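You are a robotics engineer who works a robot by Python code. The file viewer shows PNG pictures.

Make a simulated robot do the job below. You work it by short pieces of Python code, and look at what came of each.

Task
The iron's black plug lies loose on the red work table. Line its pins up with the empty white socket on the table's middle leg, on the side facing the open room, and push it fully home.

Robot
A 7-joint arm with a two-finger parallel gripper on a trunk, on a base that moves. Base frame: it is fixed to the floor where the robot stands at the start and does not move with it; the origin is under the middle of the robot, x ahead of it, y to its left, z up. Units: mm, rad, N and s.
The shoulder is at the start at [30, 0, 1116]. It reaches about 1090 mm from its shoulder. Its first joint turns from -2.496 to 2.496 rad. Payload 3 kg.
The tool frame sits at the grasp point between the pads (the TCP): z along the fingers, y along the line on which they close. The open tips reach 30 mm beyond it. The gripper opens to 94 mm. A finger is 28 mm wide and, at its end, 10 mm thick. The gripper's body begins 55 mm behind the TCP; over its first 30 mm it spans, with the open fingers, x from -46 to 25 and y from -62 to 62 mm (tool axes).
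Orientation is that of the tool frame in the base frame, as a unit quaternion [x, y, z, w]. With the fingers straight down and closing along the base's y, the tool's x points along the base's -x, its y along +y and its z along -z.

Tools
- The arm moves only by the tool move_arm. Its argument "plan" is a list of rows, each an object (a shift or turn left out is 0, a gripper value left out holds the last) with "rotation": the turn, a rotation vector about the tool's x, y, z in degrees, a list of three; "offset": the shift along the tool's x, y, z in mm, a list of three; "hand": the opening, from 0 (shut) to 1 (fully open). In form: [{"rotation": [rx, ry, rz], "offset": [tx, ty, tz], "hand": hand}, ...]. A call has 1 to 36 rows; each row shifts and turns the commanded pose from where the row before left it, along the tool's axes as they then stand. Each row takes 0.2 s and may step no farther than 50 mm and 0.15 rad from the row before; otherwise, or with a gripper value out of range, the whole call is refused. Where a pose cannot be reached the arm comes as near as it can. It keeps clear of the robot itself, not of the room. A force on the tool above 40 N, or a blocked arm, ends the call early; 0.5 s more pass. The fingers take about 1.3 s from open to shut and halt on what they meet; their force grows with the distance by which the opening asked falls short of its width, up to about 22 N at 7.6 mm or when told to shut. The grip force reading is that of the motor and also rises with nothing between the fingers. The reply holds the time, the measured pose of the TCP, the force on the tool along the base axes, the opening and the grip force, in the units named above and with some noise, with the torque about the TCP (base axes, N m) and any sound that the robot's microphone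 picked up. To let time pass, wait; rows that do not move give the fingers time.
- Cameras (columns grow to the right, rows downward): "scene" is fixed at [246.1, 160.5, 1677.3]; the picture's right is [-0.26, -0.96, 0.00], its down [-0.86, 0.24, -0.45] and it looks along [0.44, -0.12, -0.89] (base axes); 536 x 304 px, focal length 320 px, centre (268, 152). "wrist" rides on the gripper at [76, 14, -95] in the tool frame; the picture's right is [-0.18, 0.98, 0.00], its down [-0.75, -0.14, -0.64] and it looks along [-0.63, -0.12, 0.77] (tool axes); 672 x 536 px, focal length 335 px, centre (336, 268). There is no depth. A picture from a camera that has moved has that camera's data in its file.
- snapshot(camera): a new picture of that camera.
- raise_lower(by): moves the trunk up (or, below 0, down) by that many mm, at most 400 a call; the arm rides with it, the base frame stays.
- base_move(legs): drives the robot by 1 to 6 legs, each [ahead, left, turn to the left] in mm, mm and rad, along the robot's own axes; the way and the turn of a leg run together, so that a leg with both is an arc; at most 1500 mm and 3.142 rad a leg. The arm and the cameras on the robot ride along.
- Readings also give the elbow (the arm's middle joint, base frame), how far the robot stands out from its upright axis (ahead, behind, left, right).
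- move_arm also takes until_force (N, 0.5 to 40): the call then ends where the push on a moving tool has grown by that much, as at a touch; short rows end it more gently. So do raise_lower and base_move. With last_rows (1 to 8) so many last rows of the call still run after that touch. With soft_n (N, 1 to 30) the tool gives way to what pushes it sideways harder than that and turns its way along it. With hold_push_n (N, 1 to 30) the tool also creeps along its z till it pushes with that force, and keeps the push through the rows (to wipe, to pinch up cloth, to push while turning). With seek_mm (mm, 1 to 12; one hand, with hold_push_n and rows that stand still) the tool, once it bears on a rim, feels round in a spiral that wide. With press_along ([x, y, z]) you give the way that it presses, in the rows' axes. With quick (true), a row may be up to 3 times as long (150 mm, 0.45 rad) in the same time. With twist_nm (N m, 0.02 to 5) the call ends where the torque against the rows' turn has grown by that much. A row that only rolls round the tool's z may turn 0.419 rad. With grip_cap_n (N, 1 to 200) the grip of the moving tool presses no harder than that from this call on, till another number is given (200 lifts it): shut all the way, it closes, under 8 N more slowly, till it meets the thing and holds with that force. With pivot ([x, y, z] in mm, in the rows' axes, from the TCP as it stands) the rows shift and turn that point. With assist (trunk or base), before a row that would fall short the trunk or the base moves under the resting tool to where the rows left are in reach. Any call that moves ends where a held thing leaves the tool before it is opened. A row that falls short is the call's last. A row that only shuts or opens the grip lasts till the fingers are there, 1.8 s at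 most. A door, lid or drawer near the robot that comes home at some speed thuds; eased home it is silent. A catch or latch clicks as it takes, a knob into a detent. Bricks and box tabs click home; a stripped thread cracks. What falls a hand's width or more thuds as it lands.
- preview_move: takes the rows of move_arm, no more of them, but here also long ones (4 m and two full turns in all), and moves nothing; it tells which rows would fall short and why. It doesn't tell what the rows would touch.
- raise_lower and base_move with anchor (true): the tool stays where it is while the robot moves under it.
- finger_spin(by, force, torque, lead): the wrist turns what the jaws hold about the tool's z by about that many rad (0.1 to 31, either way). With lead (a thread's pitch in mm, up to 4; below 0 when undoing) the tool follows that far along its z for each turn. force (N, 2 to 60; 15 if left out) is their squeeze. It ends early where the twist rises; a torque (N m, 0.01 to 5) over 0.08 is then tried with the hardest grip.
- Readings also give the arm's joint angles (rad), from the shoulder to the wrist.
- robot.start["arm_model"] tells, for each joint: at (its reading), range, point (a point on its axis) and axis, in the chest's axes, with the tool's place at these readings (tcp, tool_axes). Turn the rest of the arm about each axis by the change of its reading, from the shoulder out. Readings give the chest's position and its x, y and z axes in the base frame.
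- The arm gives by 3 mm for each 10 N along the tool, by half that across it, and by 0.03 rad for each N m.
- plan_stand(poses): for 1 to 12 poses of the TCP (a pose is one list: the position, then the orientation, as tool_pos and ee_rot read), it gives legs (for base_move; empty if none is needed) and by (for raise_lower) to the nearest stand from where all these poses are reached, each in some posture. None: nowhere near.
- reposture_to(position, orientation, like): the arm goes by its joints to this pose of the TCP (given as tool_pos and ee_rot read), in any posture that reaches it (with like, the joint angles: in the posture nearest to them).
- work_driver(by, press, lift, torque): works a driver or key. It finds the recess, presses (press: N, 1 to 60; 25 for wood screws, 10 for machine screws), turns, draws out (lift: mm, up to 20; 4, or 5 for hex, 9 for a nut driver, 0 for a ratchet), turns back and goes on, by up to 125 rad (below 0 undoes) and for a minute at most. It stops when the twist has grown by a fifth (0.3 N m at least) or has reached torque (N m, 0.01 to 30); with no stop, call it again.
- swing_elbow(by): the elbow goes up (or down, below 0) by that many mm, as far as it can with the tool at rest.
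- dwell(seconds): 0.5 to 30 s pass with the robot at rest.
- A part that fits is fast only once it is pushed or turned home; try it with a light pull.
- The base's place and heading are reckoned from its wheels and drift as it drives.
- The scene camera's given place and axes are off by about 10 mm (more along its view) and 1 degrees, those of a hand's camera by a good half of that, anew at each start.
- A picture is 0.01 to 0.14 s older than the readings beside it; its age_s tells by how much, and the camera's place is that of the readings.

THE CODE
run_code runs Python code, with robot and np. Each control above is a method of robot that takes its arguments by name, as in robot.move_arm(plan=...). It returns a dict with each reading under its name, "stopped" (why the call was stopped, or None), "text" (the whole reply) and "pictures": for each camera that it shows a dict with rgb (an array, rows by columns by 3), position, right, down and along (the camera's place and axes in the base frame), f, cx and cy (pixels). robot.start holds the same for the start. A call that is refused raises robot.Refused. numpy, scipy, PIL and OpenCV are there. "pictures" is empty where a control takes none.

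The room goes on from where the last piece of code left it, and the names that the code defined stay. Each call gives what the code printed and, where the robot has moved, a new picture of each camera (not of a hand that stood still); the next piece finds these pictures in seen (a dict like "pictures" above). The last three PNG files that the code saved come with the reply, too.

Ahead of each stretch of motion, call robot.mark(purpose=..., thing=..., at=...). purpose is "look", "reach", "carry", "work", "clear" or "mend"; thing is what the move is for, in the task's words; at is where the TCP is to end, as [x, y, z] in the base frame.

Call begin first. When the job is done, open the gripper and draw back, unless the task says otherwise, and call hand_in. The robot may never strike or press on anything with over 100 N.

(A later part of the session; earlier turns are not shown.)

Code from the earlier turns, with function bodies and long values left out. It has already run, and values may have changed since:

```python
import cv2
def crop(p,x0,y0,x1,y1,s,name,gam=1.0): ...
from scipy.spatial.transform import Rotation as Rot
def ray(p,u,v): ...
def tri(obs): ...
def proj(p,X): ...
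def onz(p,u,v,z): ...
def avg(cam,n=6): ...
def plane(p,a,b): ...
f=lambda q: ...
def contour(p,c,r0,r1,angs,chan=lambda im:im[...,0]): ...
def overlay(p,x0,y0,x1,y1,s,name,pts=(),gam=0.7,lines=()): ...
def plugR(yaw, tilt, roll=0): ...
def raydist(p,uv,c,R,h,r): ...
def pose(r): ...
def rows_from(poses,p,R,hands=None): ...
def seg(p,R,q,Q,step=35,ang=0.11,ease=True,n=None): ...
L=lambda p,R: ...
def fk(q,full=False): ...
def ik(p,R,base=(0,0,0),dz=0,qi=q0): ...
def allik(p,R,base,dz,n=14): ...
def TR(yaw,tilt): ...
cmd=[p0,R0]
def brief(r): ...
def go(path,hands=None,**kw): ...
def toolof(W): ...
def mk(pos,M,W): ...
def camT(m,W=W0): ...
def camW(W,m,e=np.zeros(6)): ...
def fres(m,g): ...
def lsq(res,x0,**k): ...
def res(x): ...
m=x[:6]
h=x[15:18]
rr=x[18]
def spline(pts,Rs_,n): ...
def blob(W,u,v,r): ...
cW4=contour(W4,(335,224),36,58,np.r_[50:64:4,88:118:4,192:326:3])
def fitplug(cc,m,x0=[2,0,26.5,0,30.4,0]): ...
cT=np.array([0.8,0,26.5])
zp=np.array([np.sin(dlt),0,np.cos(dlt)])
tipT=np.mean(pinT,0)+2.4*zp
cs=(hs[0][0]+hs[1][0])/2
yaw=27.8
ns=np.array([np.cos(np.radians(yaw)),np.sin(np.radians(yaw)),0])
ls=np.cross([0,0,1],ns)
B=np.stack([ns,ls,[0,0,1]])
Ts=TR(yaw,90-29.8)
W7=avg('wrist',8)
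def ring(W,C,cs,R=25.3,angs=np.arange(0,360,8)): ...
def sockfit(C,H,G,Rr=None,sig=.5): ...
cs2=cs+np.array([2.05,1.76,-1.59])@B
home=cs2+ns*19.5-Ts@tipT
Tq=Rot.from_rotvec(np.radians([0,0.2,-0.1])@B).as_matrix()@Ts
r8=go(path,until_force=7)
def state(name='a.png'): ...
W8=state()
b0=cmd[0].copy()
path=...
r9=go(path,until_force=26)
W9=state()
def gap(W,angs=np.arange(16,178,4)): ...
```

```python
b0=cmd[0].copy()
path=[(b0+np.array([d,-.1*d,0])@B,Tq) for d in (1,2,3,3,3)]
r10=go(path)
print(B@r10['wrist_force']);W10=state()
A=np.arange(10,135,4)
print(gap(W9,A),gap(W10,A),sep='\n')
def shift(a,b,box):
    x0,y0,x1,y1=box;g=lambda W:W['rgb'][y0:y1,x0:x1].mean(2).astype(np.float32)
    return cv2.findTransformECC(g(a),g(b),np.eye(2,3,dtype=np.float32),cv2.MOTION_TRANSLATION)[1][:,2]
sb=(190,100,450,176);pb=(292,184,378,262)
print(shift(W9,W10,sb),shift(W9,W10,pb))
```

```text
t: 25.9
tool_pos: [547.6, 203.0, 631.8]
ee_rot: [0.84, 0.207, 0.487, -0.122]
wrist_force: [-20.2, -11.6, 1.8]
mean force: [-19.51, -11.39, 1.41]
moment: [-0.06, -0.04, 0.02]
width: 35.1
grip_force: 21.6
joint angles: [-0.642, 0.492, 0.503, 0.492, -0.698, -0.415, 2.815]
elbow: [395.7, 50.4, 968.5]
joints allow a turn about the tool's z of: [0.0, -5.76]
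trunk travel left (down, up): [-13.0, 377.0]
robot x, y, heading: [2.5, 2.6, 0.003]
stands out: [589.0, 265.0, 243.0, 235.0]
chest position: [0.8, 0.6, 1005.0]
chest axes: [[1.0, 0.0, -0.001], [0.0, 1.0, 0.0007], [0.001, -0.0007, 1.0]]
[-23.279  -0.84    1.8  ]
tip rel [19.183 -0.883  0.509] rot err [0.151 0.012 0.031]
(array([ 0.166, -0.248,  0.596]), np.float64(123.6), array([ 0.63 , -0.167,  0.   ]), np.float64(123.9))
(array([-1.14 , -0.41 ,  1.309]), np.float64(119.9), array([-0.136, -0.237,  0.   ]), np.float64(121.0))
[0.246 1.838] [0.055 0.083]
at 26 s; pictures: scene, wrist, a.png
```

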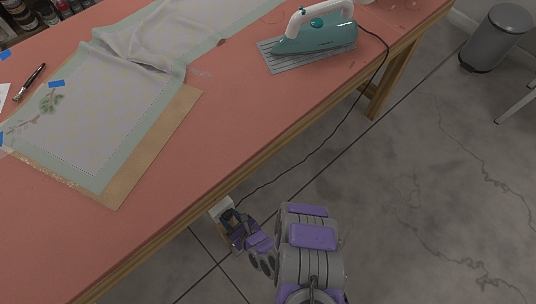

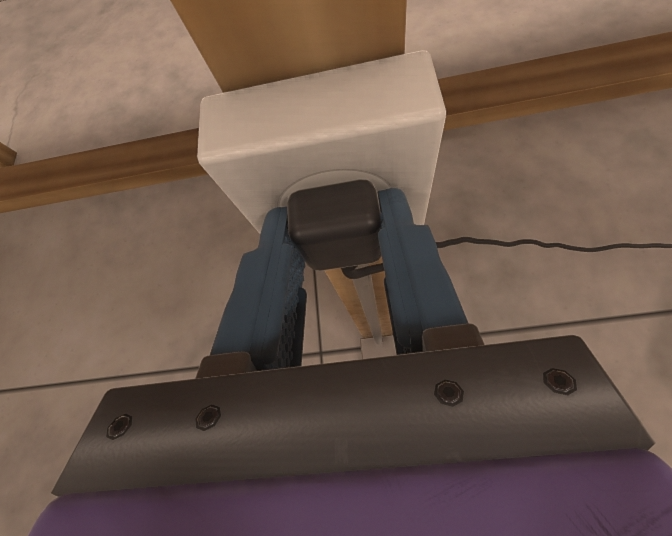

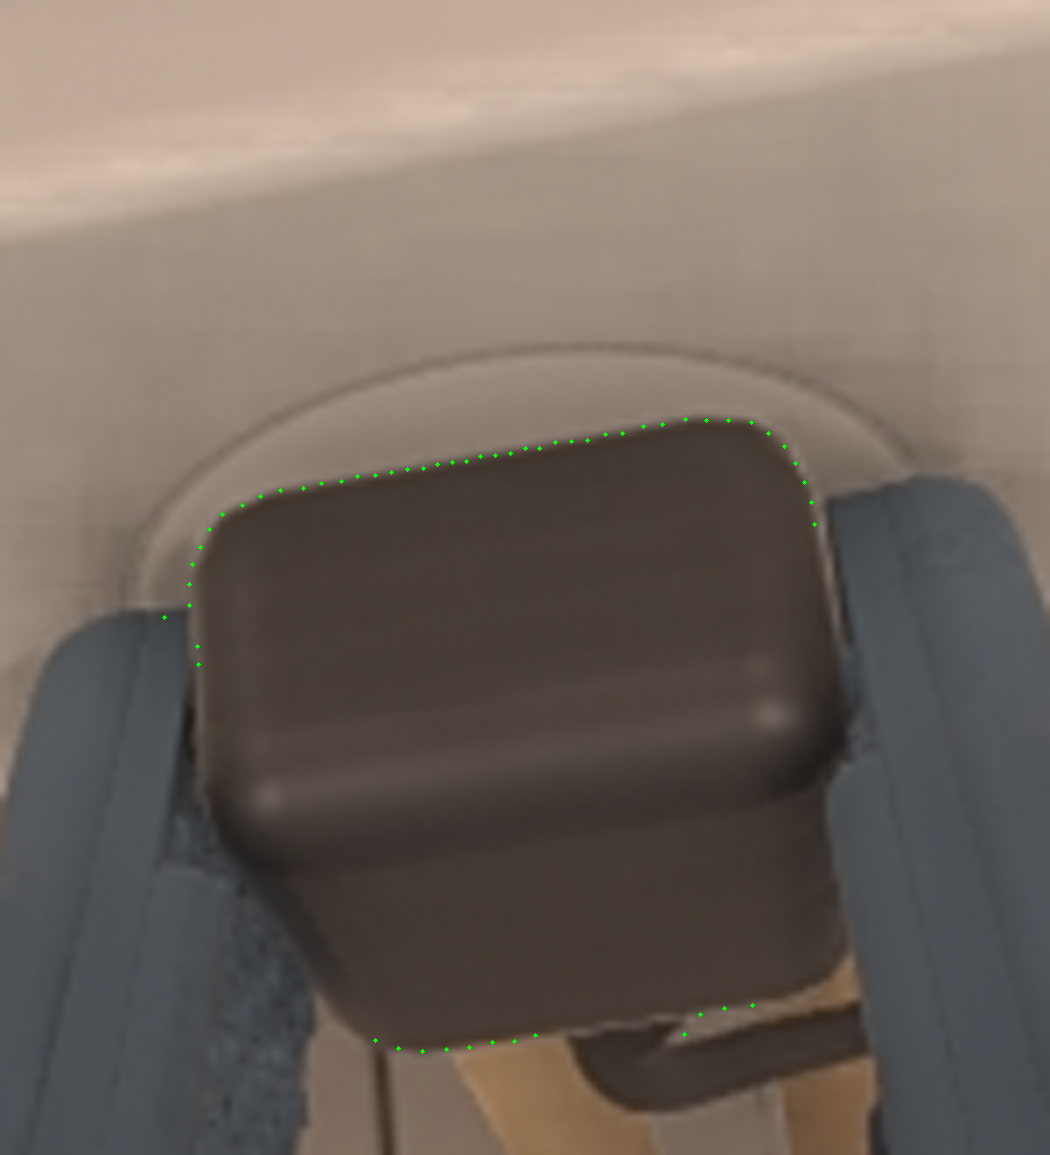

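```python
b0=cmd[0].copy()
path=[(b0+np.array([d,0,-.2*d])@B,Tq) for d in (1,2,2,2)]
r11=go(path)
print(B@r11['mean force']);W11=state()
print(gap(W11,A));print(shift(W10,W11,sb),shift(W10,W11,pb))
```

```text
t: 26.8
tool_pos: [547.8, 203.0, 631.9]
ee_rot: [0.841, 0.207, 0.485, -0.122]
wrist_force: [-22.5, -12.2, 2.5]
mean force: [-21.95, -12.93, 1.78]
moment: [-0.1, 0.11, -0.01]
width: 35.1
grip_force: 22.4
joint angles: [-0.644, 0.49, 0.503, 0.492, -0.695, -0.412, 2.815]
elbow: [396.8, 51.4, 967.8]
joints allow a turn about the tool's z of: [0.0, -5.76]
trunk travel left (down, up): [-13.0, 377.0]
robot x, y, heading: [2.5, 2.6, 0.003]
stands out: [590.0, 265.0, 243.0, 235.0]
chest position: [0.9, -0.4, 1005.2]
chest axes: [[1.0, 0.0, -0.0008], [0.0, 1.0, 0.0011], [0.0008, -0.0011, 1.0]]
[-25.447  -1.2     1.78 ]
tip rel [18.649 -0.336  0.474] rot err [ 0.175  0.209 -0.047]
(array([-1.923, -0.416,  2.22 ]), np.float64(39.6), array([-0.237, -0.035,  0.   ]), np.float64(46.2))
[-0.093  0.59 ] [0.074 0.35 ]
at 27 s; pictures: scene, wrist, a.png
```

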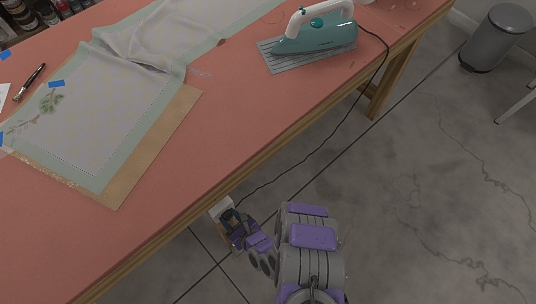

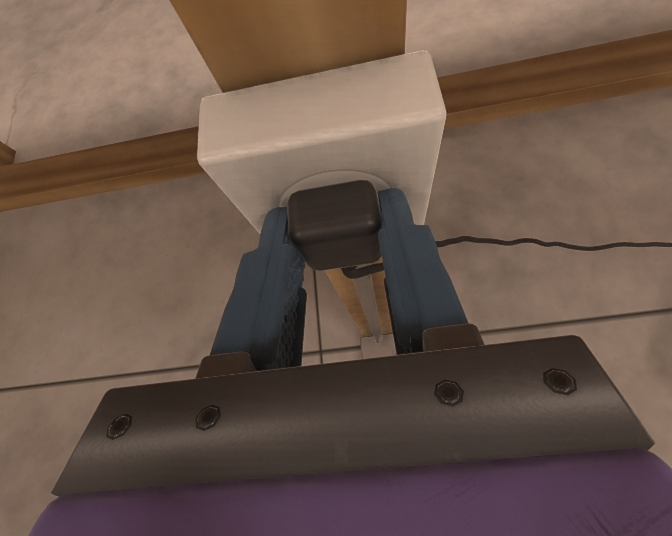

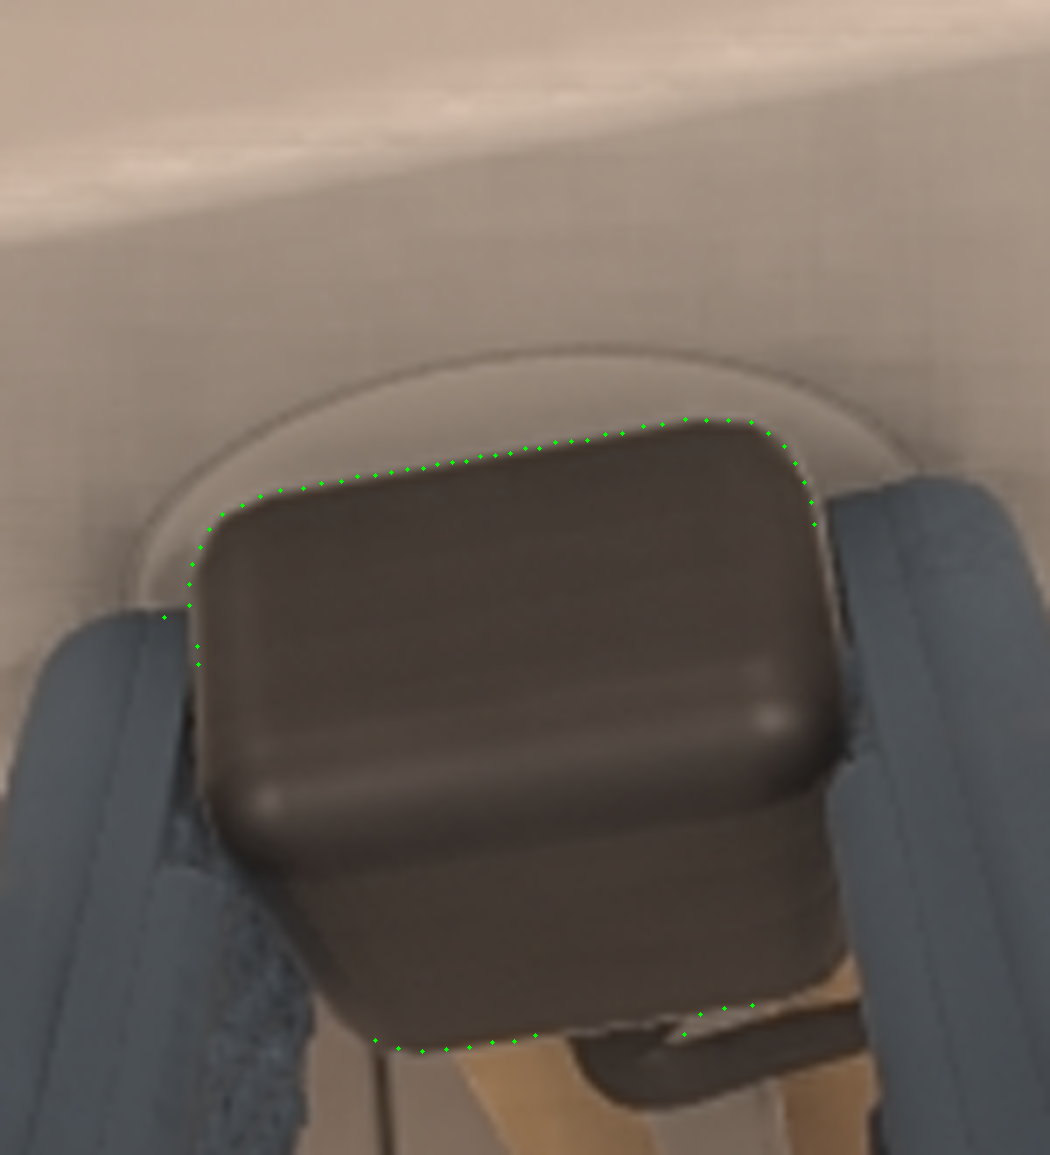

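```python
b0=cmd[0].copy()
path=[(b0+np.array([-d,0,.16*d])@B,Tq) for d in (3,6,8.5,10,10,10)]
r12=go(path);F=B@r12['mean force'];print(F)
d=float(np.clip((4-F[0])/3.0,0,3.5))
if d>.3:
    b0=cmd[0].copy();r13=go([(b0-ns*d*k,Tq) for k in(.5,1,1,1)]);print(d,B@r13['mean force'])
W13=state();print(gap(W13,A));print(shift(W11,W13,sb),shift(W11,W13,pb))
```

```text
t: 28.1
tool_pos: [547.8, 203.1, 631.9]
ee_rot: [0.841, 0.207, 0.485, -0.12]
wrist_force: [-1.1, -2.4, -0.7]
mean force: [-0.8, -2.73, -1.21]
moment: [-0.03, 0.22, -0.07]
width: 35.1
grip_force: 22.7
joint angles: [-0.632, 0.49, 0.503, 0.496, -0.7, -0.415, 2.805]
elbow: [398.9, 45.6, 967.3]
joints allow a turn about the tool's z of: [0.175, -6.283]
trunk travel left (down, up): [-13.0, 377.0]
robot x, y, heading: [2.7, 2.7, 0.003]
stands out: [589.0, 265.0, 243.0, 235.0]
chest position: [1.9, 2.0, 1004.6]
chest axes: [[1.0, 0.0, -0.0025], [0.0, 1.0, -0.0011], [0.0025, 0.0011, 1.0]]
[-1.981 -2.042 -1.21 ]
t: 29.0
tool_pos: [547.8, 203.1, 631.8]
ee_rot: [0.841, 0.207, 0.485, -0.12]
wrist_force: [2.1, -0.9, -0.7]
mean force: [1.81, -0.27, -0.94]
moment: [-0.06, 0.22, -0.09]
width: 35.1
grip_force: 21.7
joint angles: [-0.632, 0.49, 0.503, 0.496, -0.7, -0.415, 2.803]
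elbow: [398.9, 45.6, 967.3]
joints allow a turn about the tool's z of: [0.175, -6.283]
trunk travel left (down, up): [-13.0, 377.0]
robot x, y, heading: [2.6, 2.6, 0.003]
stands out: [589.0, 265.0, 243.0, 235.0]
chest position: [2.0, 2.2, 1004.6]
chest axes: [[1.0, 0.0, -0.0026], [0.0, 1.0, -0.0014], [0.0026, 0.0014, 1.0]]
1.99363343609999 [ 1.475 -1.083 -0.94 ]
tip rel [19.364 -1.805  0.125] rot err [ 0.069  0.222 -0.08 ]
(array([-1.701, -0.339,  1.973]), np.float64(68.3), array([-0.2  ,  0.003,  0.   ]), np.float64(74.4))
[ 0.074 -0.085] [0.018 0.04 ]
at 29 s; pictures: scene, wrist, a.png
```

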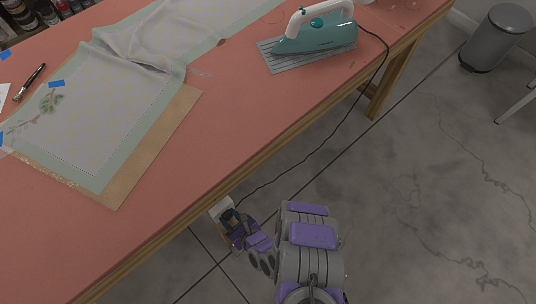

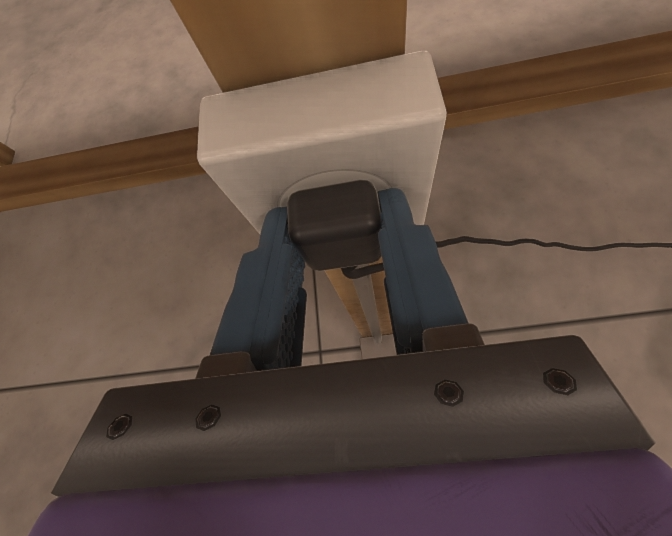

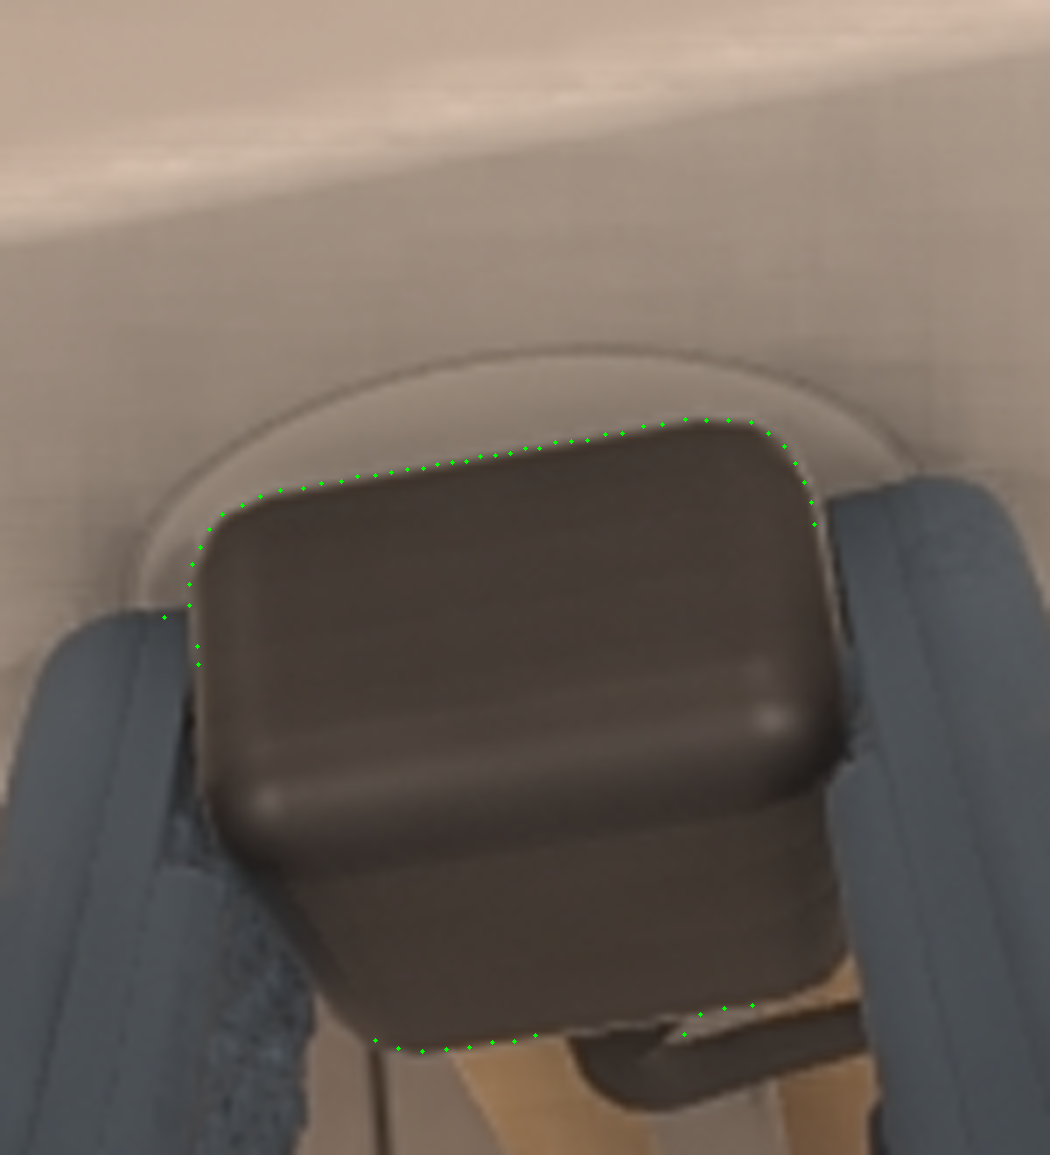

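```python
b0=cmd[0].copy();r14=go([(b0-ns*1.5,Tq)]*3);F=B@r14['mean force'];print(F)
W14=avg('wrist',6);sh=shift(W11,W14,sb)-shift(W11,W14,pb);print('rel shift px',sh)
if abs(sh[1])<0.6 and F[0]>2.5:
    out=cmd[0]-ns*85+[0,0,35]
    path=[(cmd[0].copy(),Tq)]+seg(*cmd,out,Tq,n=6)
    print(robot.preview_move(plan=rows_from(path,*cmd))['text'])
    robot.mark(purpose='clear',thing="the iron's black plug",at=out.tolist())
    r15=go(path,hands=[0.6,None,1]+[None]*9)
    W15=avg('wrist',8);crop(W15,200,0,460,240,5,'a.png',0.8)
```

```text
t: 29.7
tool_pos: [547.8, 203.0, 631.7]
ee_rot: [0.839, 0.208, 0.487, -0.121]
wrist_force: [5.6, 3.8, -0.5]
mean force: [5.7, 3.72, -0.8]
moment: [-0.02, 0.2, -0.1]
width: 35.1
grip_force: 21.9
joint angles: [-0.628, 0.49, 0.503, 0.496, -0.705, -0.417, 2.803]
elbow: [395.1, 48.8, 967.6]
joints allow a turn about the tool's z of: [0.175, -6.283]
trunk travel left (down, up): [-13.0, 377.0]
robot x, y, heading: [2.6, 2.7, 0.003]
stands out: [589.0, 265.0, 243.0, 235.0]
chest position: [3.8, 1.5, 1004.7]
chest axes: [[1.0, 0.0001, -0.0029], [-0.0001, 1.0, -0.0021], [0.0029, 0.0021, 1.0]]
[ 6.777  0.632 -0.8  ]
rel shift px [ 0.068 -0.351]
every row is in reach
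t: 32.6
tool_pos: [468.6, 163.3, 665.5]
ee_rot: [0.84, 0.208, 0.486, -0.12]
wrist_force: [0.5, 0.0, 0.5]
moment: [-0.01, 0.03, 0.0]
width: 93.9
grip_force: 0.0
joint angles: [-0.213, 0.489, 0.45, 0.613, -0.867, -0.476, 2.368]
elbow: [364.8, -60.8, 954.5]
joints allow a turn about the tool's z of: [0.698, -6.283]
trunk travel left (down, up): [-12.0, 378.0]
robot x, y, heading: [2.6, 2.6, 0.003]
stands out: [525.0, 265.0, 235.0, 235.0]
chest position: [1.7, 0.5, 1004.8]
chest axes: [[1.0, 0.0001, -0.0023], [-0.0001, 1.0, -0.0006], [0.0023, 0.0006, 1.0]]
at 33 s; pictures: scene, wrist, a.png
```

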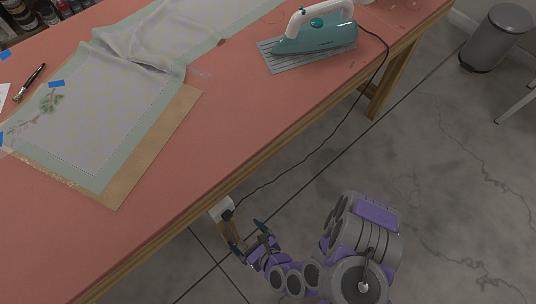

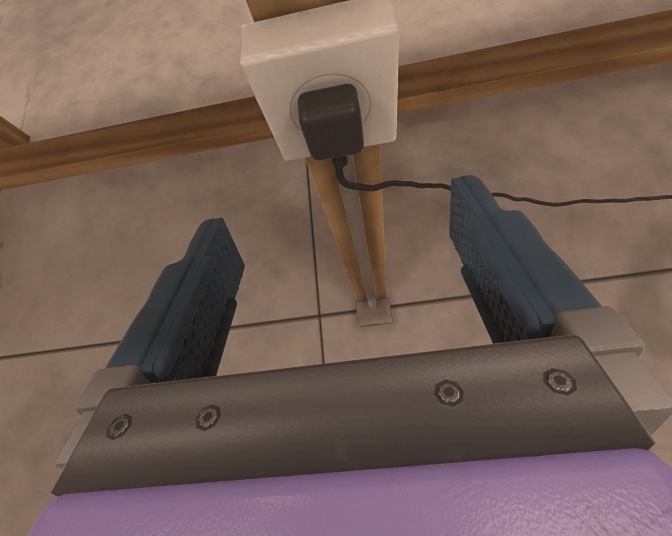

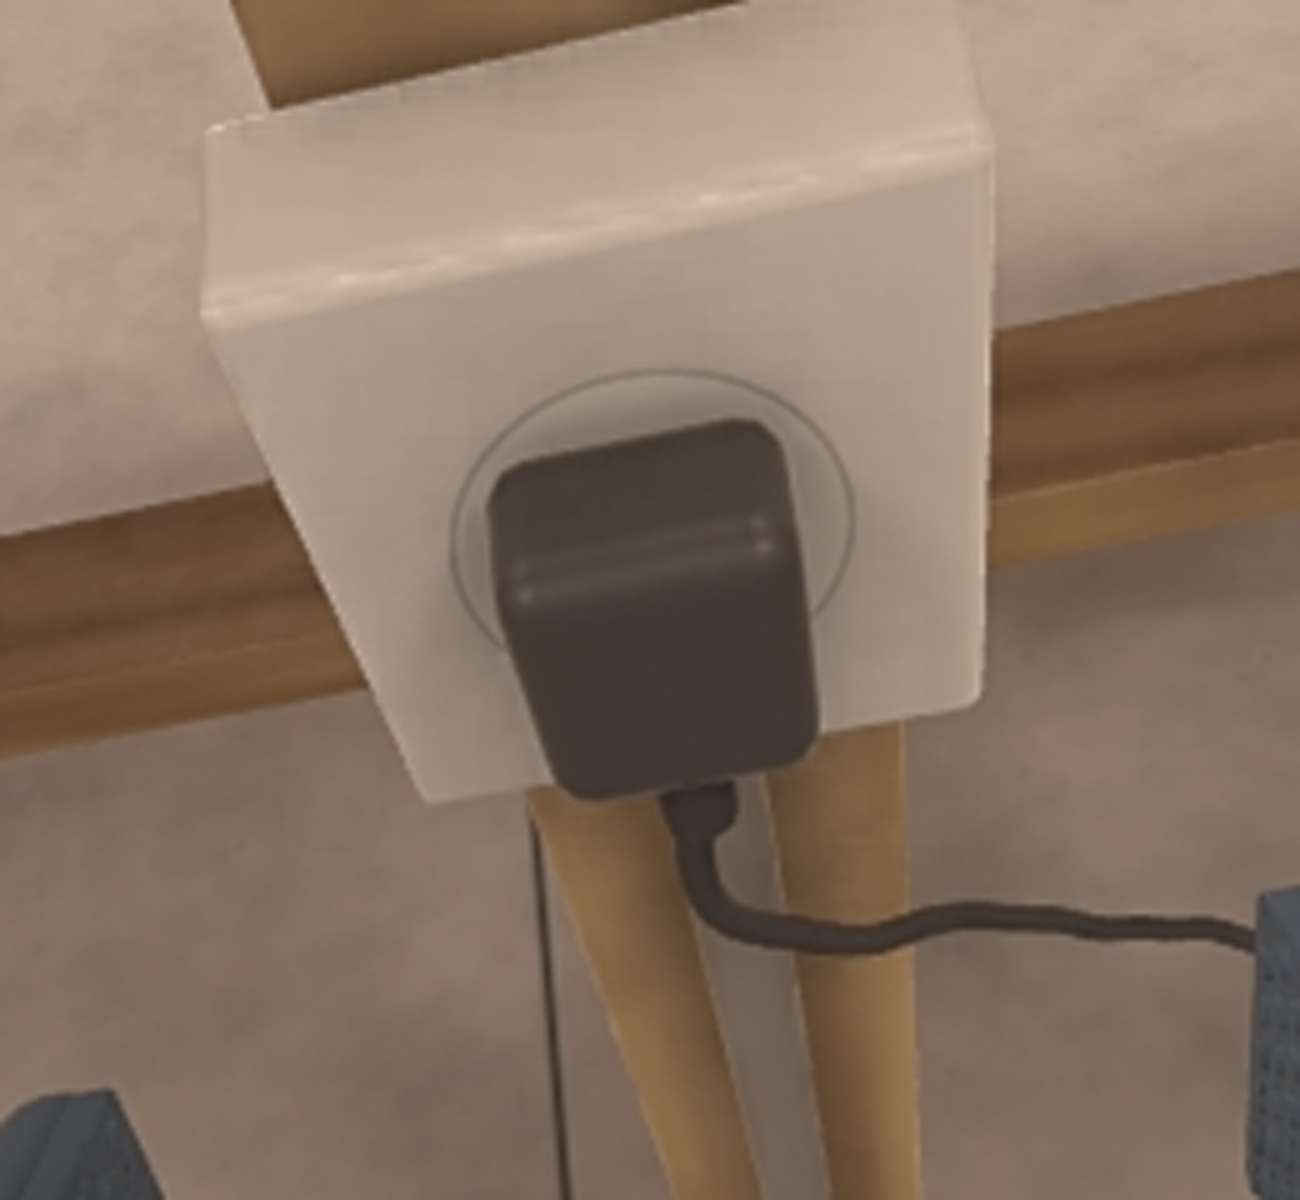

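```python
C=camW(W15,m);cc=contour(W15,(331,122),24,46,np.r_[98:420:5]);G=ring(W15,C,cs2-ls,R=24.8,angs=np.arange(-25,205,5))
Rq=plugR(np.radians(yaw),np.pi/2)
def res(x):
    c_=cs2+x[:3]@B;e=[]
    for u,v in G:
        o_,d=ray(C,u,v);X=o_+d*((c_-o_)@ns)/(d@ns);e.append(np.linalg.norm(X-c_)-24.82)
    return np.r_[np.array(e)/.1,raydist(C,cc,c_-ns*(h[2]+x[3]),Rq,h,rr)/.3]
s=lsq(res,np.zeros(4));print('gap',s.x,s.cost)
```

```text
gap [-0.635 -1.939 -0.497 -0.076] 69.93976698226369
at 33 s; pictures: none, as the robot has not moved
```

Request:
hand_in()

```text
Handed in.
```

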